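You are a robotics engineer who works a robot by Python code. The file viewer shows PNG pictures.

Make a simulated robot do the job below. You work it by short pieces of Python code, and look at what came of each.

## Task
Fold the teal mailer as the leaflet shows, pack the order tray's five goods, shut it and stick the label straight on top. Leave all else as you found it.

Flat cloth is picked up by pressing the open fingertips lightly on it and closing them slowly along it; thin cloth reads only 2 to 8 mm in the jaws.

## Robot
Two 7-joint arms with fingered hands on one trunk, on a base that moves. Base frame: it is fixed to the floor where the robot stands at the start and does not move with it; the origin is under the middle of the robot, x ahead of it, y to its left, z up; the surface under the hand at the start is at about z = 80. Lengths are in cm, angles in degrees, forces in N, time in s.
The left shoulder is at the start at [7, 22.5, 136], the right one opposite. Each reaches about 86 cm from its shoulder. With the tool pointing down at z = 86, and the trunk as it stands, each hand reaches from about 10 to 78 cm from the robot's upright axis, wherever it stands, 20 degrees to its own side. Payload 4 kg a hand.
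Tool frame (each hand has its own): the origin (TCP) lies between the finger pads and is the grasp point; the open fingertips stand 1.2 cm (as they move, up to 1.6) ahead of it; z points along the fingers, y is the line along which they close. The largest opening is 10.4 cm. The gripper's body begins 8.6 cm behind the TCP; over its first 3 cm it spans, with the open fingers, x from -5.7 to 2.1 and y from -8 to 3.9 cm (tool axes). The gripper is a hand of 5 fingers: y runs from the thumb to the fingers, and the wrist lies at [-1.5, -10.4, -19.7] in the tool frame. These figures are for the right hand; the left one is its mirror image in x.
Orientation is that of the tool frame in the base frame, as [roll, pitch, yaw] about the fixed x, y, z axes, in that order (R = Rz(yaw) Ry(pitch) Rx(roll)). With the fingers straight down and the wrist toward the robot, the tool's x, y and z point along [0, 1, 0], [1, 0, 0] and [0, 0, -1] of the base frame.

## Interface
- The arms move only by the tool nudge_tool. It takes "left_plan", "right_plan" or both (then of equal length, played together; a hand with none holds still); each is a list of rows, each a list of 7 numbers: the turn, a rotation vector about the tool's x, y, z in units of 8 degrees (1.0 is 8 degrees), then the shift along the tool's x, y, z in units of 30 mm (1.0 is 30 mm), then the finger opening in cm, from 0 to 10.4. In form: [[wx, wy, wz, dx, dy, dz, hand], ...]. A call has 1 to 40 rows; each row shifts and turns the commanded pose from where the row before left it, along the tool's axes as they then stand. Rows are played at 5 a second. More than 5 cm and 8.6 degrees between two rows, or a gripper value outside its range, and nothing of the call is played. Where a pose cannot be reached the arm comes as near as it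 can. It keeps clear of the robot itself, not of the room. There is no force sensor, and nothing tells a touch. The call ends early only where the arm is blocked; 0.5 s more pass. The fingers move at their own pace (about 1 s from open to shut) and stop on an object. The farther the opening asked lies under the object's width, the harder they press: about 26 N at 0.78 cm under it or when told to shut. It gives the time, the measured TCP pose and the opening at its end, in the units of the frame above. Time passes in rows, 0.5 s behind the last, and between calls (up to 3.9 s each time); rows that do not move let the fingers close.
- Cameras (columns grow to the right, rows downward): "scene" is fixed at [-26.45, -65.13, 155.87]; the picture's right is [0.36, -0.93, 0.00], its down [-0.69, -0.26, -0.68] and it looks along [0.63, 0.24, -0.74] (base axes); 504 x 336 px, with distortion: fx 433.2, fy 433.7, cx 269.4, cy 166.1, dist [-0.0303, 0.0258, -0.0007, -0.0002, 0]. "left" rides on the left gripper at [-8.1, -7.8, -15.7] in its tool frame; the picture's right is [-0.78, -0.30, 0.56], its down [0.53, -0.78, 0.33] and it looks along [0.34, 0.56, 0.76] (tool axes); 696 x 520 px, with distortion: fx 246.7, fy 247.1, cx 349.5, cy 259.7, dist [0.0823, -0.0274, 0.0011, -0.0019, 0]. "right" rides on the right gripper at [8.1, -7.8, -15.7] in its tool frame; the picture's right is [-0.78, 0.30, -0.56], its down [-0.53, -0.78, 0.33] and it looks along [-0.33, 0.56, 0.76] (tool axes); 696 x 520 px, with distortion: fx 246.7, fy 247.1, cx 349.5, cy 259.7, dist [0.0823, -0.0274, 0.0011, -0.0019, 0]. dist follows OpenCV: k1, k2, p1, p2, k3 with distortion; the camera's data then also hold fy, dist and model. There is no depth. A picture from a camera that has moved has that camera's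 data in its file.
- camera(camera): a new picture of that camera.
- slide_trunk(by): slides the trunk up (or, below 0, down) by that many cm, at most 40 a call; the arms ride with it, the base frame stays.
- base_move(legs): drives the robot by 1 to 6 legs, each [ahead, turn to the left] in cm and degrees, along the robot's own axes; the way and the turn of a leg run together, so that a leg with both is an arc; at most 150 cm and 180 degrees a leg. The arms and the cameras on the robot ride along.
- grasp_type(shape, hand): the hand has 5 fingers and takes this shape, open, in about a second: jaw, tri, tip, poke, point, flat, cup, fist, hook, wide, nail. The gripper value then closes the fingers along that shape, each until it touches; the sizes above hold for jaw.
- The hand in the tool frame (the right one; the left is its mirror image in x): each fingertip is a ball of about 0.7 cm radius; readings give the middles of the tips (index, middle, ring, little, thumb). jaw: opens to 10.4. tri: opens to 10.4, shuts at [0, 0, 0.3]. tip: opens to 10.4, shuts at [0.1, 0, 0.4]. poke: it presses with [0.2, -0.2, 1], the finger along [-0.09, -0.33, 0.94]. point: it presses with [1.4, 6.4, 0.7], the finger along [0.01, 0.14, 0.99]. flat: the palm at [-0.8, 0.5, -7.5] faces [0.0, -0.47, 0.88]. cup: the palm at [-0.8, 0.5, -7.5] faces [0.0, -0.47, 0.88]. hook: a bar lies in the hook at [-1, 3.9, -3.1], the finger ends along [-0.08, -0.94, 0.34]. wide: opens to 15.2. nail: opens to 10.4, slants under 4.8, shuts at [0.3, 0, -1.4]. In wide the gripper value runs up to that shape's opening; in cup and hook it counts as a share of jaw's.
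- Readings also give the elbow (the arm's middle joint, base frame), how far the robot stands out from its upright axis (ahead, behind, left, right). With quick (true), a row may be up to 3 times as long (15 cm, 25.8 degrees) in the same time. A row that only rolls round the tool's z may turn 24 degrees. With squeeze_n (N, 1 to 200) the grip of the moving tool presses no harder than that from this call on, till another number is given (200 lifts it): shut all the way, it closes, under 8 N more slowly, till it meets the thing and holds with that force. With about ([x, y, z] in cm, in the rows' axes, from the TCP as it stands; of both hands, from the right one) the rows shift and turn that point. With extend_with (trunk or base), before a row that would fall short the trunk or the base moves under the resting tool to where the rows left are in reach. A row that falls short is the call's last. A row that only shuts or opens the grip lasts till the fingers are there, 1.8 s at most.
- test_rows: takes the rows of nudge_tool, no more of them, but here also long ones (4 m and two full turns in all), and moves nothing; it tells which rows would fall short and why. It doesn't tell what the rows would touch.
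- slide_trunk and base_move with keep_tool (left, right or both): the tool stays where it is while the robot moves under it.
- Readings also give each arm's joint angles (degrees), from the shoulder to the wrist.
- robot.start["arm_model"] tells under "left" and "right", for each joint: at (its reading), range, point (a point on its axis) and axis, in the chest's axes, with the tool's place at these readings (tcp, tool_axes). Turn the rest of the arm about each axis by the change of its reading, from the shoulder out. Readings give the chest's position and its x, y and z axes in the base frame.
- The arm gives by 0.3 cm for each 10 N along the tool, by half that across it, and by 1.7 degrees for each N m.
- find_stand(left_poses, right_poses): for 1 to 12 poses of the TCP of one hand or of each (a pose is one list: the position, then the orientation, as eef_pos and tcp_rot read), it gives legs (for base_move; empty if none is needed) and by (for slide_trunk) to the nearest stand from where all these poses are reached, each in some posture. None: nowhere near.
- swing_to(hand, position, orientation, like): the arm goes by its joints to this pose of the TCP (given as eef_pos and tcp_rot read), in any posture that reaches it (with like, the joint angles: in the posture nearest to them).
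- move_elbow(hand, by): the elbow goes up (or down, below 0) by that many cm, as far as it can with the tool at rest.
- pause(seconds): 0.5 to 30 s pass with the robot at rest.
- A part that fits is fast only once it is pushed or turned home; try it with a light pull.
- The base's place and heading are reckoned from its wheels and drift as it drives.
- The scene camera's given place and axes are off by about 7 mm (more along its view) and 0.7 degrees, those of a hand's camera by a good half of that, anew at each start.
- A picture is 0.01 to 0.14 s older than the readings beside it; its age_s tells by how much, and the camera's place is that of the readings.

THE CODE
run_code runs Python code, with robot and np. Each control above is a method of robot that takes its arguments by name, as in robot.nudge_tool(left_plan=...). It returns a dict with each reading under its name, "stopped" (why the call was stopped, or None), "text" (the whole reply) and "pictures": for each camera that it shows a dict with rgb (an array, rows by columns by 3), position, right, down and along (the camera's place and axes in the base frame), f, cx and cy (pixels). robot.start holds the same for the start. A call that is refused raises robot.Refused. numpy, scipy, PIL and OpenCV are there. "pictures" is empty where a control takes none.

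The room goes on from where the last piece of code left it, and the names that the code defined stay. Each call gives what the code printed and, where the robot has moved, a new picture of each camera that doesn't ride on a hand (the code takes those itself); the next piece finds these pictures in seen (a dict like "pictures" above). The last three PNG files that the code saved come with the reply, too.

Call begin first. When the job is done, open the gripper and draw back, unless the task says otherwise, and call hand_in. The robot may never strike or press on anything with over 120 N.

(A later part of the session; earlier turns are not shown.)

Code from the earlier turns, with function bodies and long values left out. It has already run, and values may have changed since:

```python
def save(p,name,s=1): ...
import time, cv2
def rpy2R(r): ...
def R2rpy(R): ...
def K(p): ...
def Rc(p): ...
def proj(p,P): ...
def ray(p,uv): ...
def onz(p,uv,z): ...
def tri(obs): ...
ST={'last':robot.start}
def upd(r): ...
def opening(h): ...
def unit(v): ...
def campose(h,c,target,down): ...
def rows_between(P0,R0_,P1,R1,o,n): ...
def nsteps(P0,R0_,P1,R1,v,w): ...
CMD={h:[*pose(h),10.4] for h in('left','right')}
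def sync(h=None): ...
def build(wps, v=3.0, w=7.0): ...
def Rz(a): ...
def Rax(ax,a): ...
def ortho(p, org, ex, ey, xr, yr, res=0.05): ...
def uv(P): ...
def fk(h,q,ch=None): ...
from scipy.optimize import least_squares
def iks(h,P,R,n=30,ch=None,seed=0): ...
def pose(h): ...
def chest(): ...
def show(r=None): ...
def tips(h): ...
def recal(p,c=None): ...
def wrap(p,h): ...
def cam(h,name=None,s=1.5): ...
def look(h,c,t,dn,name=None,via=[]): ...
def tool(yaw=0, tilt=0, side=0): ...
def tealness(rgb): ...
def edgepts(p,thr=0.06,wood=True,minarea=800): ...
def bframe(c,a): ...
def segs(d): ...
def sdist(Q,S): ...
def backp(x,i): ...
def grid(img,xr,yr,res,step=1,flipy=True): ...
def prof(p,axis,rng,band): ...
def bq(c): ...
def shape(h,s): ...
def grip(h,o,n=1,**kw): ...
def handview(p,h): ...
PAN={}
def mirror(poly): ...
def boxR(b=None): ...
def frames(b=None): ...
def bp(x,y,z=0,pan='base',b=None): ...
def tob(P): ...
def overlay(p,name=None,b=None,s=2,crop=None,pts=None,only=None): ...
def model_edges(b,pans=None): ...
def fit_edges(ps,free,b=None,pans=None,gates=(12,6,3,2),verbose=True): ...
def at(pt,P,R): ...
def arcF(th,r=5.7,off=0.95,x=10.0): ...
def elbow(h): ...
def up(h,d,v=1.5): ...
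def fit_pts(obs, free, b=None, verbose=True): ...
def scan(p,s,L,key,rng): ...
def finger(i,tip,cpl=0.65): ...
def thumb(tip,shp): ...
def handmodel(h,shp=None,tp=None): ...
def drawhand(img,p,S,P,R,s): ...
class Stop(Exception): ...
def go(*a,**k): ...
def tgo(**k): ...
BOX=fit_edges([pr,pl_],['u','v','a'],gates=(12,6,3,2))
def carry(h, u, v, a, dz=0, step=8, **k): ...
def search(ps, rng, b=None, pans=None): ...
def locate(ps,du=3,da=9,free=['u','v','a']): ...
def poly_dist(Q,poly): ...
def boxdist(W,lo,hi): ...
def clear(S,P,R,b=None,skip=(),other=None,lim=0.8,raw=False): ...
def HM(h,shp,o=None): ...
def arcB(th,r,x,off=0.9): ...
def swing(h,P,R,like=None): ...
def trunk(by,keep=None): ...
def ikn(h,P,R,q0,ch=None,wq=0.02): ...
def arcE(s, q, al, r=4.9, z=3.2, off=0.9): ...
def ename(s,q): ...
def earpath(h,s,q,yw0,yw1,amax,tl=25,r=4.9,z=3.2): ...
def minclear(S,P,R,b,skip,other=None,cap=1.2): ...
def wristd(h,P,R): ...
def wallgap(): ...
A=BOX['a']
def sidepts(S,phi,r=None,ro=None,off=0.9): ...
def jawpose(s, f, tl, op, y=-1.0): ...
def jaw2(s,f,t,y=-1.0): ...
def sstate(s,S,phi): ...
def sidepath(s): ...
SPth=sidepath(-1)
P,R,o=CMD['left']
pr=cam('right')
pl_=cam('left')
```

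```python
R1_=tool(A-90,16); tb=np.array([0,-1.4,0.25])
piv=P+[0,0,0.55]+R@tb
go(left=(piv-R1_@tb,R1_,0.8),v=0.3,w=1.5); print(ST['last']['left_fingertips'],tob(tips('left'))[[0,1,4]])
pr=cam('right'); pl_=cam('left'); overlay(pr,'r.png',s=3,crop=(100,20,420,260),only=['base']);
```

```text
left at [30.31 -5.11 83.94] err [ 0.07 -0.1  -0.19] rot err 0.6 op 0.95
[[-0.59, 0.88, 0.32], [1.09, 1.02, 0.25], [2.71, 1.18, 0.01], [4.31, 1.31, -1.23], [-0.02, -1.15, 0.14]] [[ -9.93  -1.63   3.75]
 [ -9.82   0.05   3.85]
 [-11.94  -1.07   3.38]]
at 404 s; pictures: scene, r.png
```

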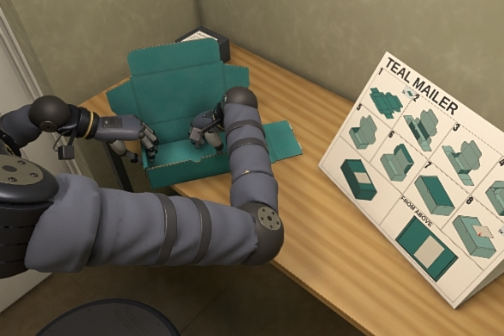

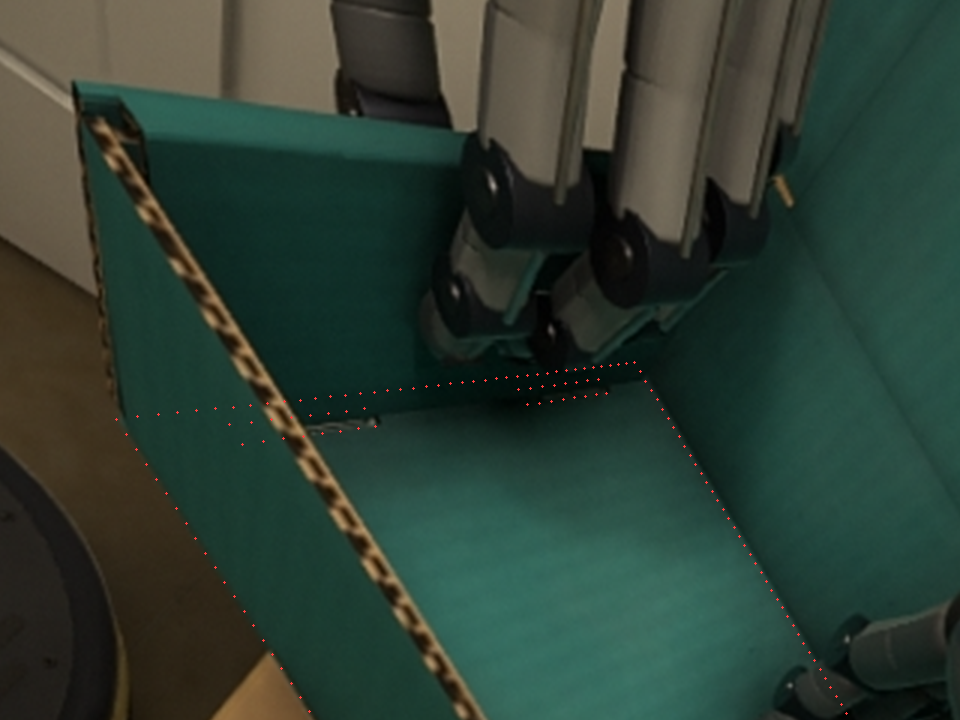

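```python
R2_=tool(A-90,8)
go(left=(piv-[0,0,0.2]-R2_@tb,R2_,0.3),v=0.3,w=1.5); print(ST['last']['left_fingertips'],tob(tips('left'))[[0,1,4]])
overlay(cam('right'),'a.png',s=3,crop=(100,20,420,260),only=[])
grip('left',2.0); grip('left',4.0)
overlay(cam('right'),'b.png',s=3,crop=(100,20,420,260),only=[])
pl_=cam('left'); overlay(pl_,'l.png',s=1.5);
```

```text
left at [30.25 -4.87 83.8 ] err [-0.05  0.19  0.06] rot err 0.4 op 0.76
[[-0.59, 0.88, 0.32], [1.13, 0.95, 0.27], [2.85, 0.96, -0.01], [4.35, 1.18, -1.19], [-0.02, -1.15, 0.14]] [[-10.13  -1.46   3.49]
 [-10.06   0.26   3.55]
 [-12.16  -0.89   3.38]]
at 408 s; pictures: scene, a.png, b.png, l.png
```

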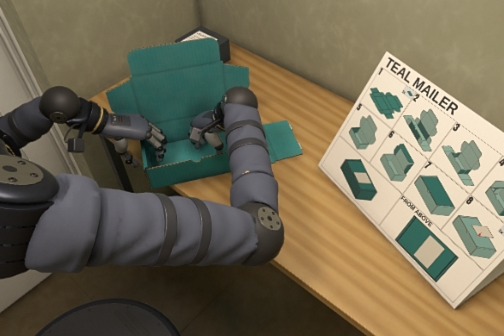

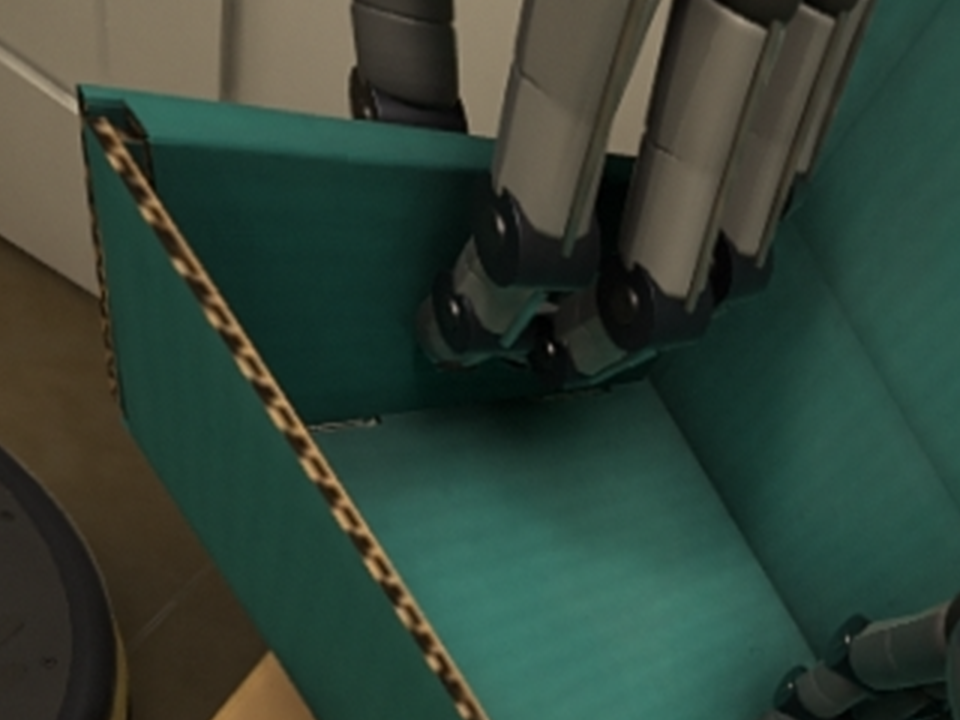

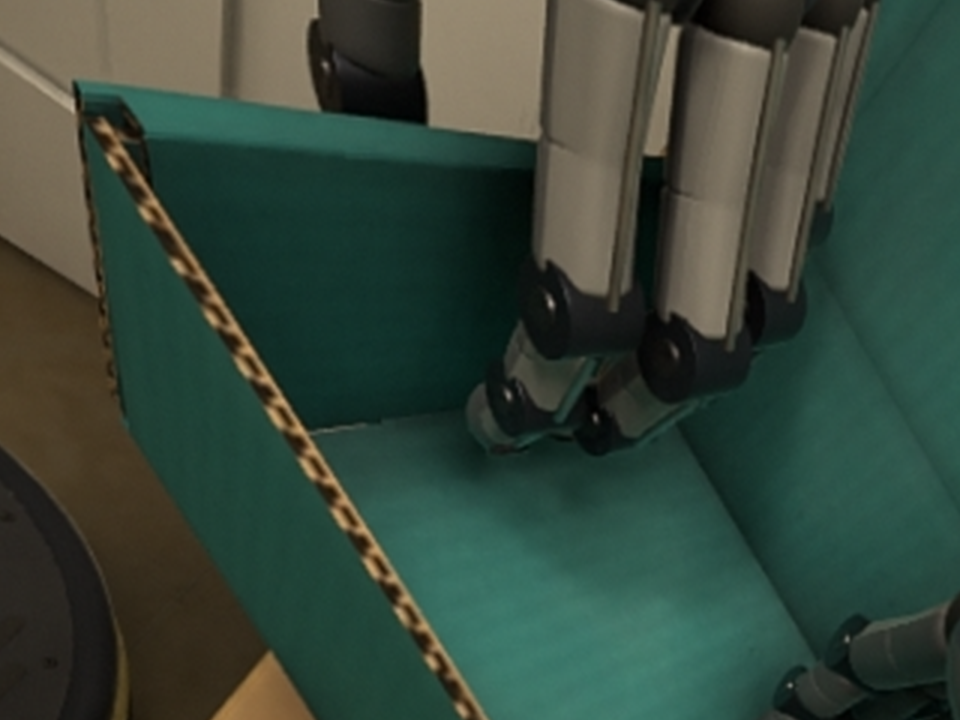

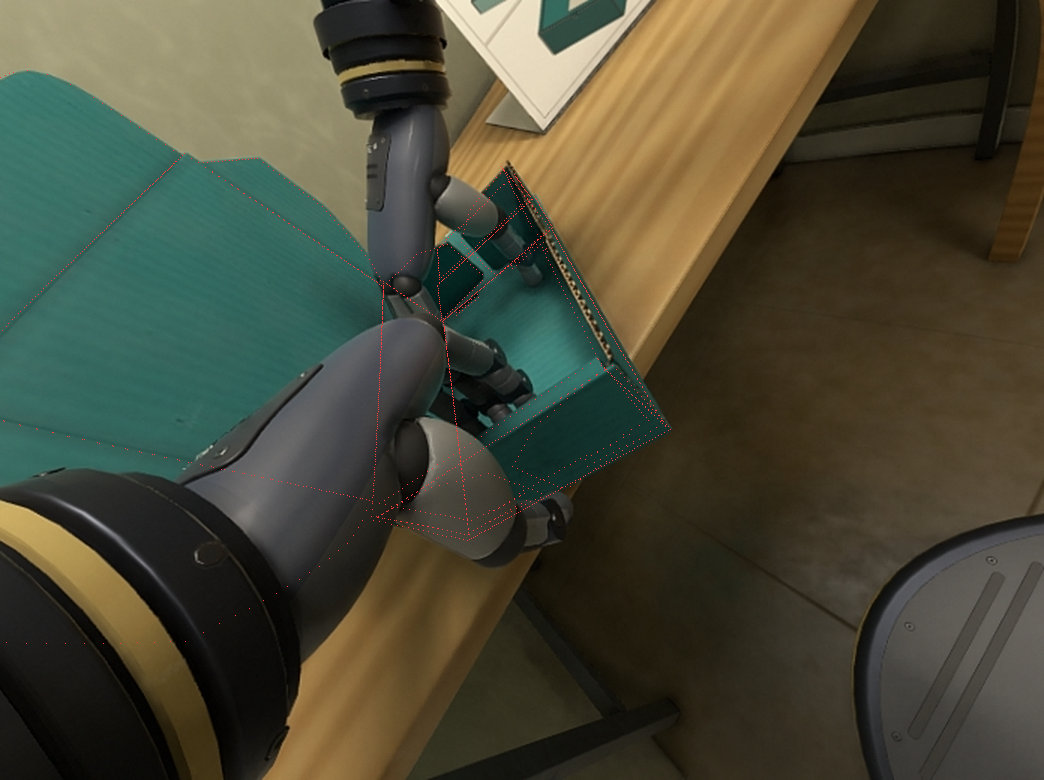

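```python
BOX.update(sstate(-1,90,180))
up('left',7); sync('left'); tgo(left=([27,12,92],tool(-25,20)),v=2.5)
go(right=(bp(3.5,-0.5,9.5),None),v=1.5); sync('right')
tgo(right=(bp(3,-6.9,9.5),tool(A),4),v=2); go(right=(bp(3,-6.9,4.3),None),v=1.2); grip('right',0)
carry('right',41.5,-9,20)
pr=cam('right'); pl_=cam('left'); locate([pr,pl_],da=12)
carry('right',42,-9,-20)
grip('right',5); pr=cam('right'); pl_=cam('left'); locate([pr,pl_],da=12); A=BOX['a']
up('right',6); tgo(right=([26,-36,92],tool(25,20)),v=2.5); show()
overlay(pr,'r.png',s=1.5); overlay(cam('left'),'l.png',s=1.5);
```

```text
Traceback (most recent call last):
  File "code72", line 3, in <module>
    up('left',7); sync('left'); tgo(left=([27,12,92],tool(-25,20)),v=2.5)
                                ~~~^^^^^^^^^^^^^^^^^^^^^^^^^^^^^^^^^^^^^^
  File "code38", line 15, in tgo
    if not ok: raise Stop(s.getvalue())
               ^^^^^^^^^^^^^^^^^^^^^^^^
Stop: TEST left hand would fall short: row 2, 3, 4, 5, 6 (row 2: joint 4 at its end (1 is at the shoulder); short by 2.0 cm and 2.0 degrees; the last pose is in reach with the trunk moved by 5.0 cm; with extend_with the robot looks for a place from which the rows are in reach)
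at 410 s; pictures: scene
```

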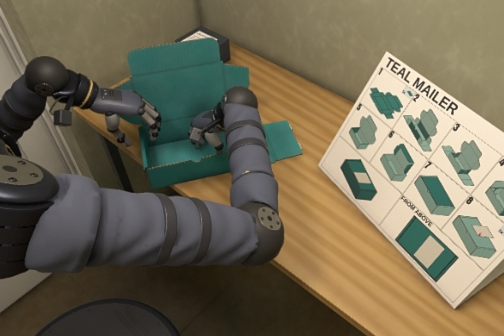

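```python
go(right=(bp(3.5,-0.5,2),None),v=1.0); trunk(11)
tgo(left=[(pose('left')[0]+[-8,2,-2],tool(-25,20)),([25,13,94],tool(-25,25))],v=2.5)
tgo(right=(bp(3,-6.9,9.5),tool(A),4),v=2); go(right=(bp(3,-6.9,4.3),None),v=1.2); grip('right',0)
carry('right',41.5,-9,20)
pr=cam('right'); pl_=cam('left'); locate([pr,pl_],da=12)
carry('right',42,-9,-20)
grip('right',5); pr=cam('right'); pl_=cam('left'); locate([pr,pl_],da=12); A=BOX['a']
up('right',6); tgo(right=([26,-36,92],tool(25,20)),v=2.5); show()
overlay(pr,'r.png',s=1.5); overlay(cam('left'),'l.png',s=1.5);
```

```text
right at [ 42.67 -12.67  82.03] err [-0.03 -0.27 -0.09] rot err 0.3 op 6.58
Traceback (most recent call last):
  File "code73", line 3, in <module>
    tgo(left=[(pose('left')[0]+[-8,2,-2],tool(-25,20)),([25,13,94],tool(-25,25))],v=2.5)
    ~~~^^^^^^^^^^^^^^^^^^^^^^^^^^^^^^^^^^^^^^^^^^^^^^^^^^^^^^^^^^^^^^^^^^^^^^^^^^^^^^^^^
  File "code38", line 15, in tgo
    if not ok: raise Stop(s.getvalue())
               ^^^^^^^^^^^^^^^^^^^^^^^^
Stop: TEST left hand would fall short: row 1, 2, 3 (row 1: joint 4 at its end (1 is at the shoulder); short by 0.5 cm and 1.0 degrees; another posture of the arm reaches the last pose; with extend_with the robot looks for a place from which the rows are in reach)
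at 412 s; pictures: scene
```

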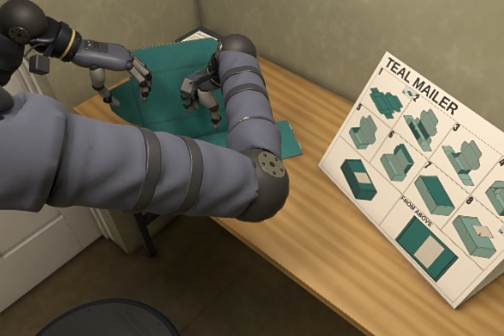

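```python
show(); SJ=handmodel('left')
pl=[([28,-4,95],tool(-30,25)),([21,2,90],tool(-25,30)),([22,14,92],tool(-25,30))]
for w in pl: print(clear(SJ,np.array(w[0]),w[1],lim=2))
tgo(left=pl,v=2.5)
tgo(right=(bp(3,-6.9,9.5),tool(A),4),v=2); go(right=(bp(3,-6.9,4.3),None),v=1.2); grip('right',0)
carry('right',41.5,-9,20)
pr=cam('right'); pl_=cam('left'); locate([pr,pl_],da=12)
carry('right',42,-9,-20)
grip('right',5); pr=cam('right'); pl_=cam('left'); locate([pr,pl_],da=12); A=BOX['a']
up('right',6); tgo(right=([26,-36,92],tool(25,25)),v=2.5); show()
overlay(pr,'r.png',s=1.5); overlay(cam('left'),'l.png',s=1.5);
```

```text
t 412.3 stopped: None chest [ -8.03 -10.29 131.82]
  left [ 30.51  -5.23 101.5 ] [172.4   0.1  57.2] op 4.07 jaw q [  5.  17. -32. 139.  12. -89.  12.] el [ 4.07 20.74 99.99]
  right [ 42.76 -12.49  92.88] [-179.9   -0.2  177.1] op 6.63 jaw q [ 51.  26. -66.  85.  79. -62. -42.] el [ 22.63 -45.66 113.47]



left at [21.67 14.09 92.14] err [-0.33  0.09  0.14] rot err 0.2 op 4.07
right at [ 38.87 -17.54  89.81] err [ 0.05 -0.02  0.19] rot err 0.5 op 3.8
right at [ 38.82 -17.53  84.56] err [-0.   -0.01  0.14] rot err 0.6 op 3.8
right at [ 36.1  -14.19  84.49] err [ 0.06 -0.01  0.07] rot err 0.4 op 0.01
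{'u': 40.19, 'v': -10.38, 'a': 15.27} n 302 of 466 rms 1.08
right at [36.45 -9.75 84.4 ] err [ 0.03 -0.05 -0.02] rot err 0.3 op 0.01
{'u': 44.6, 'v': -9.4, 'a': -25.53} n 365 of 432 rms 0.77
right at [ 26.13 -36.13  91.9 ] err [ 0.13 -0.13 -0.1 ] rot err 0.5 op 4.92
t 432.7 stopped: None chest [ -7.96 -10.29 131.9 ]
  left [21.73 14.15 92.01] [150.2  -0.1  65.1] op 4.07 jaw q [-59.  42.   4. 130.  -1.  -1.  28.] el [-20.48  34.11 117.45]
  right [ 26.13 -36.13  91.9 ] [154.8  -0.2 115.4] op 4.92 jaw q [-39.  74. -19. 128. -57. -22. 106.] el [ -6.39 -64.24 122.69]
at 433 s; pictures: scene, r.png, l.png
```

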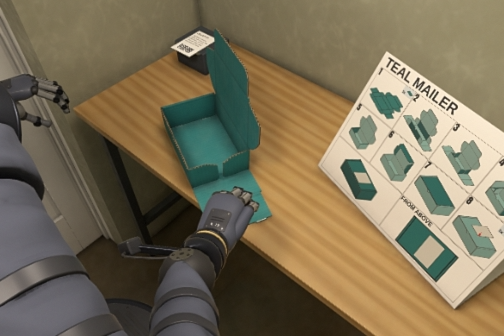

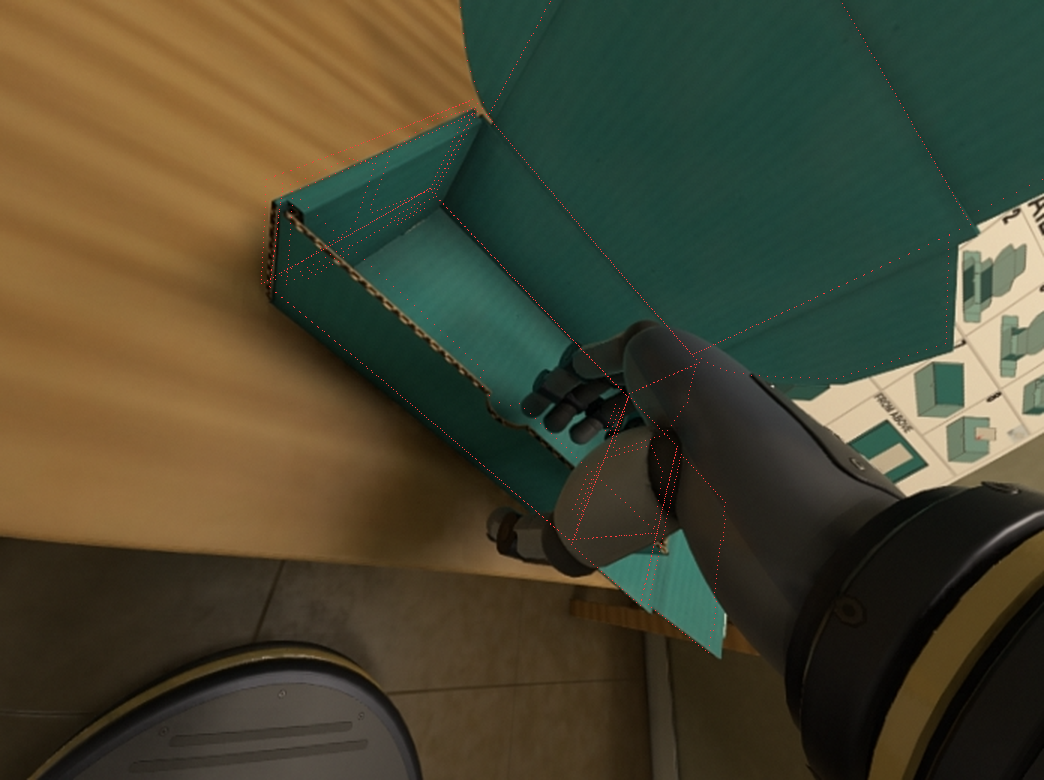

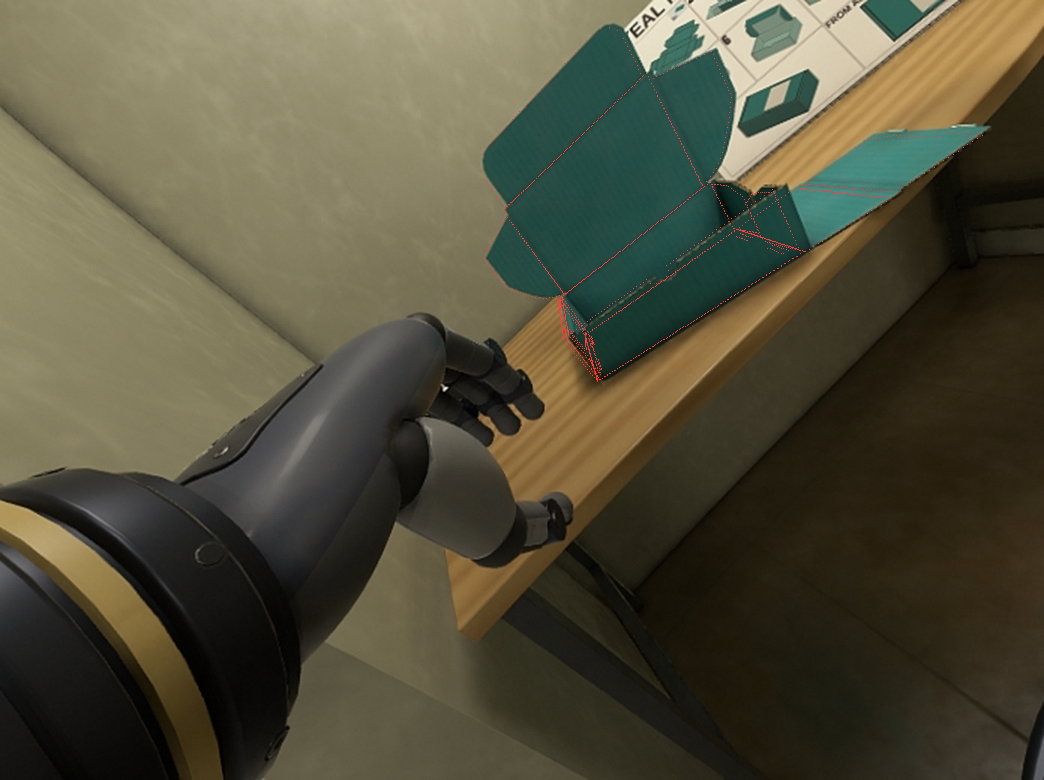

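```python
from scipy.spatial import cKDTree
def sil_samples(p,b):
    F=frames(b); H,W_=p['rgb'].shape[:2]; m=np.zeros((H*2,W_*2),'uint8'); samp=[]
    for k,v in PAN.items():
        Q=np.c_[np.array(v[3]+[v[3][0]],float),np.zeros(len(v[3])+1)]; pts=[];dirs=[]
        for i in range(len(Q)-1):
            L=np.linalg.norm(Q[i+1]-Q[i]); n=max(1,int(L/0.35)); pts.append(Q[i]+(Q[i+1]-Q[i])*((np.arange(n)+.5)/n)[:,None]); dirs.append(np.tile((Q[i+1]-Q[i])/L,(n,1)))
        pts=np.vstack(pts);dirs=np.vstack(dirs); Wp=pts@F[k][0].T+F[k][1]; C=(Wp-p['position'])@Rc(p).T
        C[:,2]=np.maximum(C[:,2],np.maximum(0.5,np.hypot(C[:,0],C[:,1])/1.9)); uv=proj(p,C@Rc(p)+p['position'])
        cv2.fillPoly(m,[np.round((uv+.5)*2-.5).astype('int32')],1); samp.append((k,pts,dirs,uv))
    m=cv2.morphologyEx(m,cv2.MORPH_CLOSE,np.ones((5,5),'uint8')); dt=cv2.distanceTransform(m,cv2.DIST_L2,3); out=[]
    for k,pts,dirs,uv in samp:
        I=np.round((uv+.5)*2-.5).astype(int); ok=(I[:,0]>4)&(I[:,1]>4)&(I[:,0]<2*W_-4)&(I[:,1]<2*H-4); ok[ok]=dt[I[ok,1],I[ok,0]]<2.5
        out+=[(k,a,d,u) for a,d,u in zip(pts[ok],dirs[ok],uv[ok])]
    return out,m
def edges2(p):
    e=edgepts(p,wood=False,minarea=500); I=np.round(e[:,:2]+e[:,2:]*4).astype(int); I[:,0]=np.clip(I[:,0],0,p['rgb'].shape[1]-1); I[:,1]=np.clip(I[:,1],0,p['rgb'].shape[0]-1)
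    c=p['rgb'][I[:,1],I[:,0]].astype(float); return e[(c[:,0]-c[:,2]>0.22*c[:,0])&(c[:,0]>35)]
def fit_sil(ps,free,b=None,gates=(20,10,5,3,2),verbose=True):
    b=dict(b or BOX); E=[edges2(p) for p in ps]; Rr_=[ray(p,e[:,:2]) for p,e in zip(ps,E)]; x=np.array([b[k] for k in free],float); x0=x.copy()
    for g in gates:
        AS=[]
        for p,e,d in zip(ps,E,Rr_):
            S,m=sil_samples(p,dict(b,**dict(zip(free,x))))
            if not S: continue
            dist,k=cKDTree(np.array([s[3] for s in S])).query(e[:,:2]); ok=dist<g+2.5
            AS.append((p,d[ok],np.array([S[i][0] for i in k[ok]]),np.array([S[i][1] for i in k[ok]]),np.array([S[i][2] for i in k[ok]])))
        def res(x):
            F=frames(dict(b,**dict(zip(free,x)))); out=[]
            for p,d,ks,pt,dr in AS:
                r=np.zeros(len(d))
                for k in set(ks):
                    i=ks==k; N=np.cross(pt[i]@F[k][0].T+F[k][1]-p['position'],dr[i]@F[k][0].T); N/=np.linalg.norm(N,axis=1,keepdims=True); r[i]=(N*d[i]).sum(1)*p['f']
                out.append(r)
            return np.concatenate(out+[(x-x0)*0.05])
        s=least_squares(res,x,loss='cauchy',f_scale=max(1,g/3),max_nfev=8); x=s.x
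    b.update(dict(zip(free,map(float,x))))
    if verbose: print({k:round(b[k],2) for k in free},'n',len(s.fun),'of',sum(len(e) for e in E),'med %.2f'%np.median(np.abs(s.fun)))
    return b
def locate(ps=None,free=['u','v','a'],**k):
    global pr,pl_
    if ps is None: pr=cam('right'); pl_=cam('left'); ps=[pr,pl_]
    BOX.update(fit_sil(ps,free)); return BOX['a']
A=locate(free=['u','v','a','B','F'])
overlay(pr,'r.png',s=1.5); overlay(pl_,'l.png',s=1.5);
```

```text
{'u': 44.01, 'v': -9.76, 'a': -24.15, 'B': 86.99, 'F': 90.85} n 1482 of 1523 med 0.38
at 433 s; pictures: r.png, l.png
```

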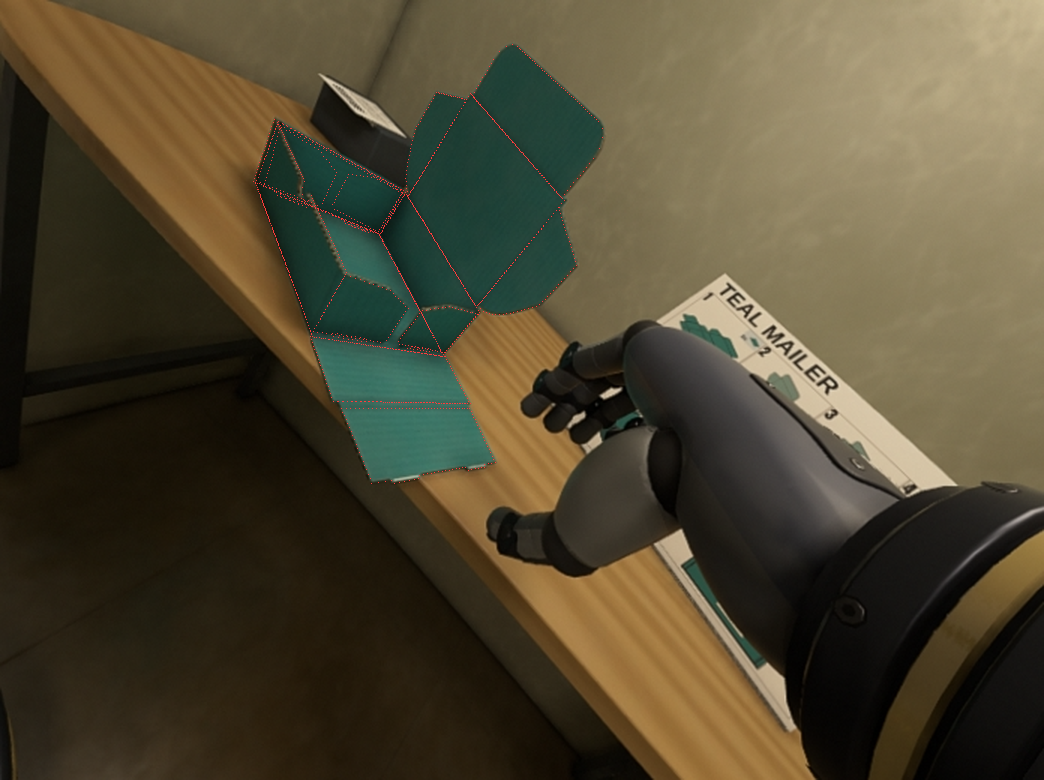

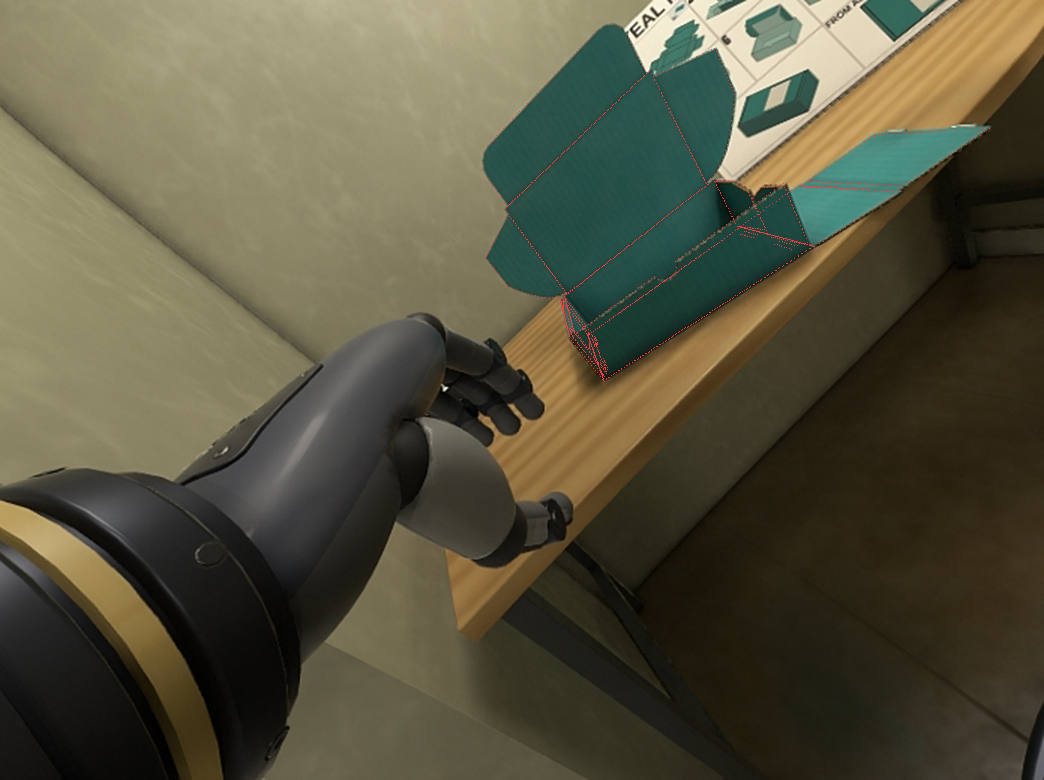

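```python
tgo(left=[([30,5,92],tool(-25,10)),(bp(-3,-6.9,9.5),tool(A),4)],v=2.5); go(left=(bp(-3,-6.9,4.3),None),v=1.2); grip('left',0)
carry('left',40.5,-10.4,-45); locate(); carry('left',40,-10.4,-58)
grip('left',5); A=locate(free=['u','v','a','B','F'])
go(left=(bp(-3,-6.8,9.5),tool(A)),v=1.5); tgo(left=(bp(-3.5,-0.5,9.5),tool(A-30),6.5),v=2)
q,e,el=ikn('right',np.array([24,-36,92.]),tool(25,42),[-45,45,-5,120,10,25,15]); print(q.round(0),e)
swing('right',np.array([24,-36,92.]),tool(25,42),like=q)
tgo(right=([22,-36.5,91],tool(25,50),10.4),v=2.5)
trunk(-11,'left'); show()
LH=(bp(-3.5,-0.5,0.55),tool(A-30)); SL=HM('left','jaw',6.5); print(clear(SL,*LH))
tgo(left=LH,v=1.0); print(tob(tips('left')[[0,4]]))
SPth=sidepath(1)
pre=[jawpose(1,(18,-2),70,10.4),jawpose(1,(15,-2.2),76,10.4),jawpose(1,(5.6,-2.0),76,10.4)]
for w in pre: print(clear(HM('right','jaw',w[2]),w[0],w[1]))
go(right=pre+[w for w,_,_ in SPth],test=True)
locate(); overlay(pl_,'l.png',s=1.5);
```

```text
left at [38.77 -4.1  89.62] err [-0.17  0.11 -0.  ] rot err 0.2 op 4.07
left at [38.87 -4.09 84.46] err [-0.07  0.11  0.04] rot err 0.3 op 4.07
left at [37.65 -3.4  84.56] err [-0.09  0.    0.14] rot err 0.5 op 0.0
{'u': 41.17, 'v': -9.77, 'a': -32.99} n 1584 of 2084 med 0.44
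left at [39.47 -3.17 84.52] err [-0.11  0.01  0.1 ] rot err 0.4 op 0.0
{'u': 40.12, 'v': -10.43, 'a': -56.93, 'B': 86.99, 'F': 90.67} n 1650 of 2134 med 0.36
left at [38.72 -2.85 89.79] err [-0.2   0.25  0.17] rot err 0.2 op 4.97
left at [42.44 -7.85 89.86] err [-0.33  0.26  0.24] rot err 0.2 op 6.49
[-53.  42.   1. 120.  12.  17.  15.] 0.00027704981398149334
swung right [-0.08 -0.05 -0.01] [-53.  41.   2. 120.   9.  16.  18.] [-20.03 -54.47 115.04]
right at [ 22.12 -36.56  90.94] err [ 0.12 -0.06 -0.06] rot err 0.4 op 9.68
t 454.7 stopped: None chest [ -8.09 -10.2  120.89]
  left [42.71 -7.84 89.82] [179.8   0.1   3.3] op 6.49 jaw q [ 48.  25. -50.  94.  74. -78. -36.] el [ 22.93  24.43 101.27]
  right [ 22.06 -36.53  79.99] [130.2   0.5 115. ] op 9.74 jaw q [-53.  38.  -1. 112.  10.  32.  13.] el [-20.9  -52.87 103.73]
base:mtip-0.7 table:mtip-0.5
left at [42.81 -8.36 81.5 ] err [ 0.04 -0.26  0.83] rot err 0.7 op 6.37
[[-0.99  2.73  1.01]
 [-5.47 -3.89  1.03]]


Sr:mid0.6 Mr:mid0.5 Ir:mid0.2
TEST every row is in reach
{'u': 40.44, 'v': -10.29, 'a': -57.07} n 1310 of 2571 med 0.55
at 458 s; pictures: scene, l.png
```

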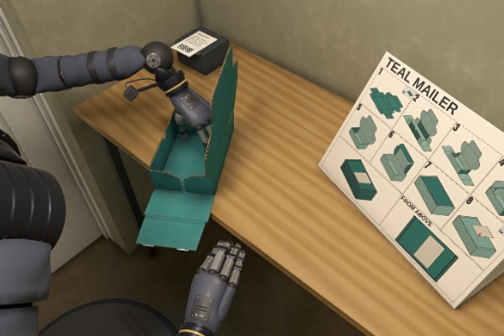

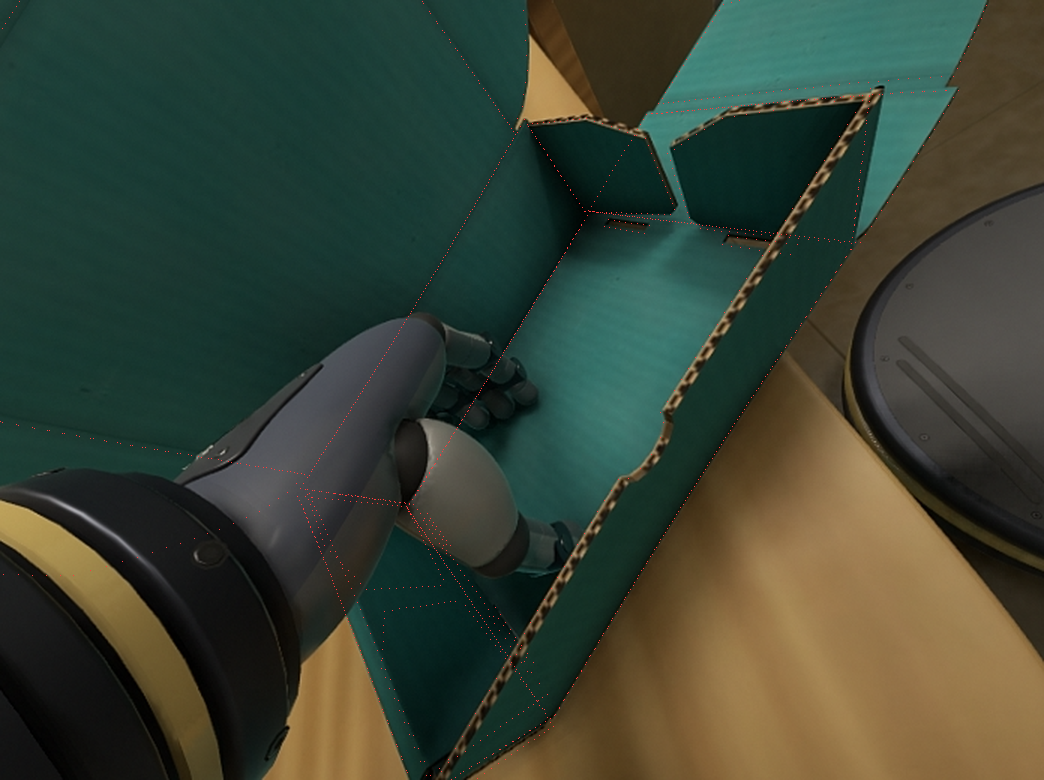

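```python
BOX.update(u=40.3,v=-10.35,a=-57.0); A=-57.0
SPth=sidepath(1)
go(right=pre,v=2)
go(right=[w for w,_,_ in SPth[:6]],v=0.8)
go(right=[w for w,_,_ in SPth[6:12]],v=0.7,w=4); print(tob(tips('right'))[[0,1,4]])
BOX.update(sstate(1,90,75)); overlay(cam('left'),'a.png',s=1.5)
```

```text
right at [ 23.83 -19.66  72.41] err [-0.07  0.13 -0.08] rot err 0.4 op 9.74
right at [ 27.07 -17.77  81.99] err [-0.01 -0.03  0.08] rot err 0.4 op 6.11
right at [ 31.28 -14.95  87.49] err [-0.09  0.    0.15] rot err 0.8 op 5.47
[[ 7.34 -1.64  9.4 ]
 [ 7.22  0.11  9.58]
 [12.37 -1.04  4.77]]
at 472 s; pictures: scene, a.png
```

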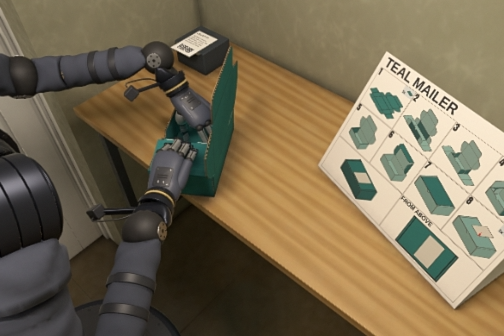

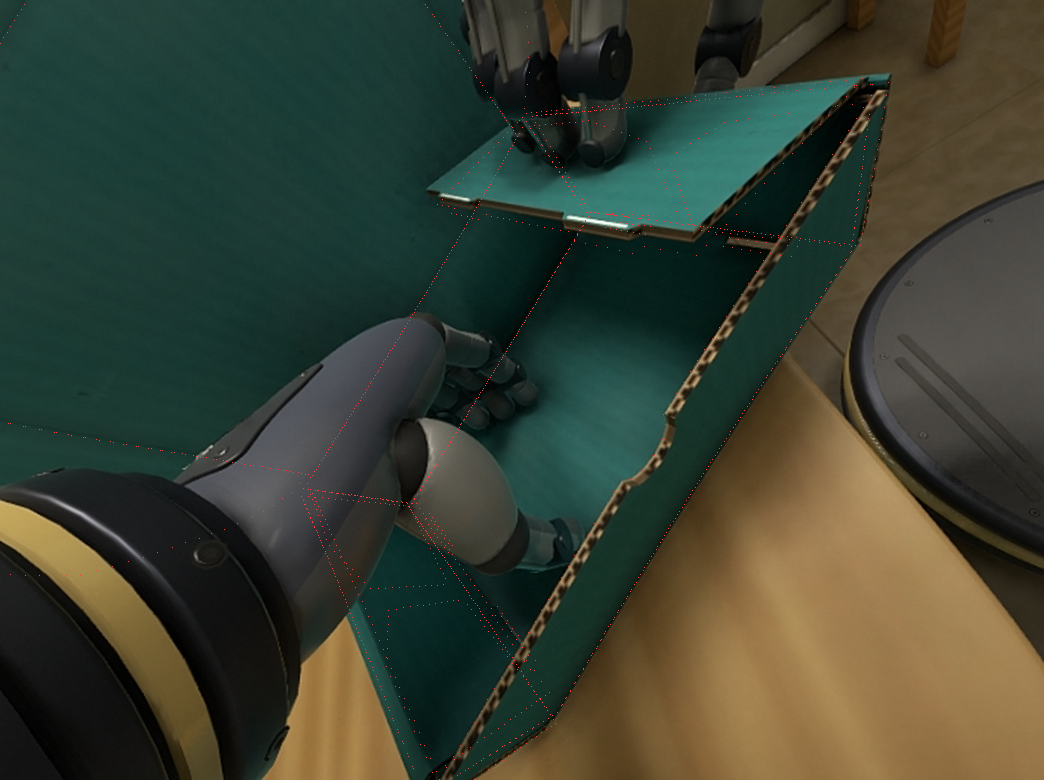

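```python
go(right=[w for w,_,_ in SPth[12:15]],v=0.6,w=3); print(tob(tips('right'))[[0,1,4]])
t=np.array([0.95,3.55])
go(right=[jaw2(1,f,t) for f in([-3.7,4.1],[-3.0,3.9],[-2.3,4.0])],v=0.4,w=2); print(opening('right'),tob(tips('right'))[[0,1,4]])
overlay(cam('left'),'a.png',s=3,crop=(280,20,620,260),only=['base'])
Rr=tool(A+90,17); tb=np.array([0,-1.4,0.25]); piv=bp(12.25,-1,3.5)
go(right=(piv-Rr@tb,Rr,0.7),v=0.3,w=1.5); grip('right',0.7,2); print(opening('right'),tob(tips('right'))[[0,1,4]])
overlay(cam('left'),'b.png',s=3,crop=(280,20,620,260),only=['base']);
```

```text
right at [ 31.53 -14.74  84.85] err [-0.11  0.03  0.22] rot err 0.3 op 3.67
[[ 7.24 -1.72  4.89]
 [ 7.22  0.01  4.9 ]
 [12.09 -1.13  4.01]]
right at [ 31.02 -15.23  84.49] err [0.18 0.08 0.21] rot err 0.6 op 2.78
2.78 [[ 8.15 -1.64  4.27]
 [ 8.07  0.06  4.25]
 [12.04 -0.96  3.94]]
right at [ 30.55 -15.53  84.4 ] err [ 0.01 -0.03  0.13] rot err 0.6 op 1.81
1.62 [[ 9.26 -1.6   4.4 ]
 [ 9.27  0.2   4.4 ]
 [11.9  -0.95  3.84]]
at 480 s; pictures: scene, a.png, b.png
```

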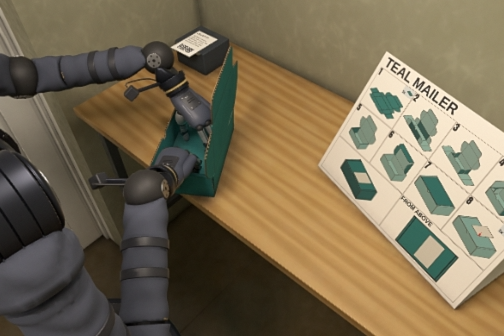

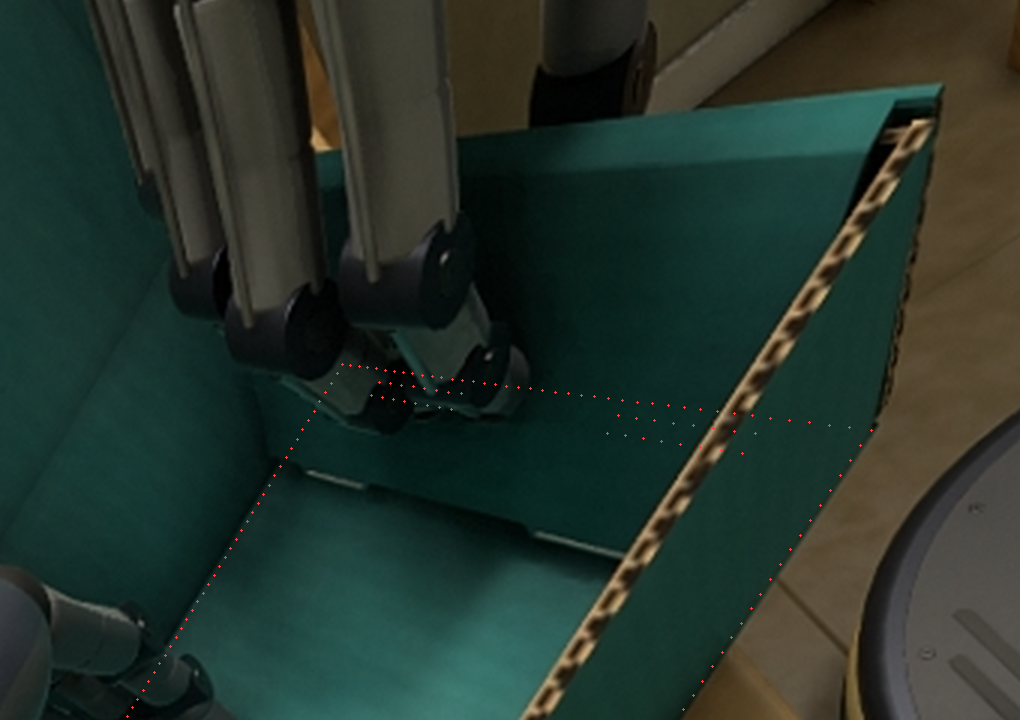

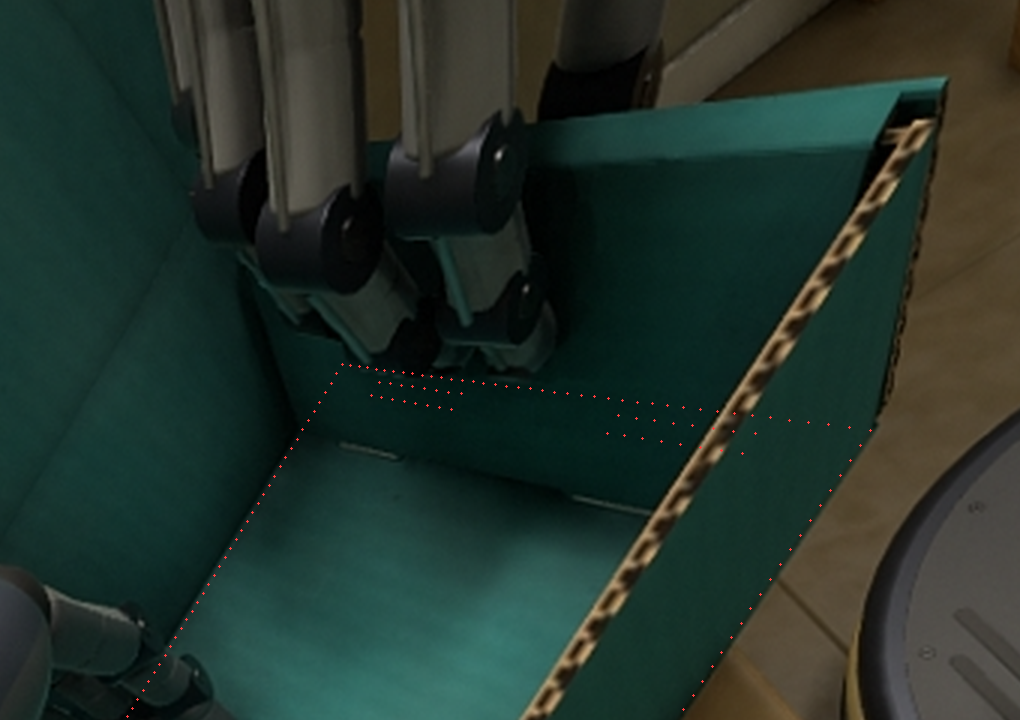

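```python
Rr=tool(A+90,32)
go(right=(piv-Rr@tb,Rr,0.7),v=0.3,w=1.5); print(opening('right'),tob(tips('right'))[[0,1,4]])
overlay(cam('left'),'b.png',s=3,crop=(280,20,620,260),only=['base']);
```

```text
right at [ 30.38 -15.7   84.27] err [ 0.01 -0.09 -0.3 ] rot err 1.3 op 1.65
1.65 [[ 9.6  -1.43  4.66]
 [ 9.55  0.2   4.67]
 [11.98 -0.93  3.5 ]]
at 482 s; pictures: scene, b.png
```

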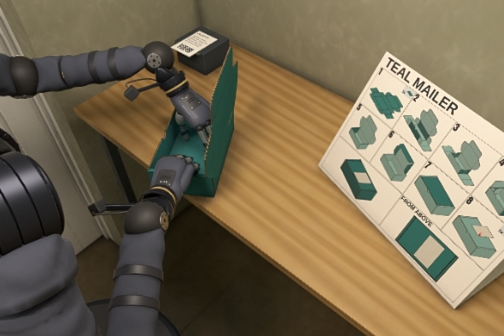

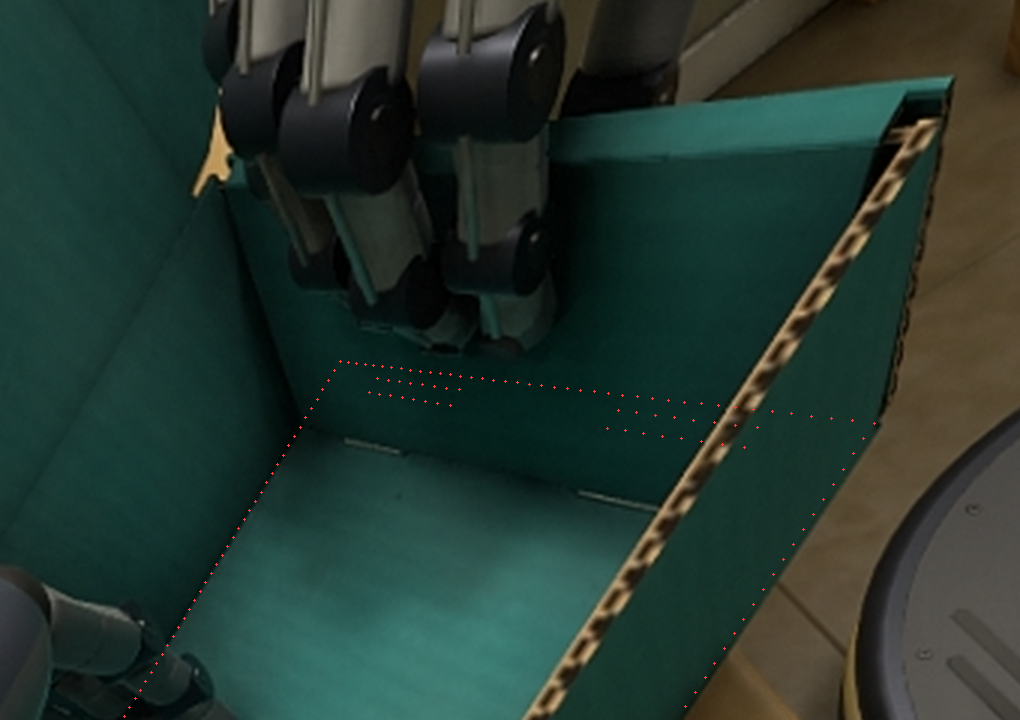

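```python
t=np.array([0.95,2.8])
go(right=[jaw2(1,[-2.9,4.3],np.array([0.95,3.4])),jaw2(1,[-3.5,3.2],np.array([0.95,3.0])),jaw2(1,[-3.4,2.45],t)],v=0.4,w=2.5); print(opening('right'),tob(tips('right'))[[0,1,4]])
Rr=tool(A+90,-4); piv=bp(12.3,-1,2.8)
go(right=(piv-Rr@tb,Rr,1.2),v=0.3,w=1.5); grip('right',1.0,2); print(opening('right'),tob(tips('right'))[[0,1,4]])
overlay(cam('left'),'a.png',s=3,crop=(280,20,620,260),only=['base'])
Rr=tool(A+90,14)
go(right=(piv+[0,0,0.1]-Rr@tb,Rr,0.7),v=0.3,w=1.5); print(opening('right'),tob(tips('right'))[[0,1,4]])
overlay(cam('left'),'b.png',s=3,crop=(280,20,620,260),only=['base']);
```

```text
right at [ 31.17 -15.08  83.42] err [-0.19 -0.12  0.3 ] rot err 0.4 op 3.04
3.04 [[ 8.16 -1.65  2.84]
 [ 8.03  0.05  2.83]
 [12.13 -0.99  3.2 ]]
right at [ 30.6  -15.5   83.15] err [-0.03 -0.06  0.08] rot err 0.4 op 2.11
1.4 [[ 9.83 -1.46  2.62]
 [ 9.71  0.14  2.68]
 [11.73 -1.04  2.95]]
right at [ 30.52 -15.5   83.67] err [-0.01  0.01  0.07] rot err 0.6 op 0.86
0.86 [[ 9.79 -1.56  3.45]
 [ 9.77  0.1   3.47]
 [11.89 -0.93  3.01]]
at 491 s; pictures: scene, a.png, b.png
```

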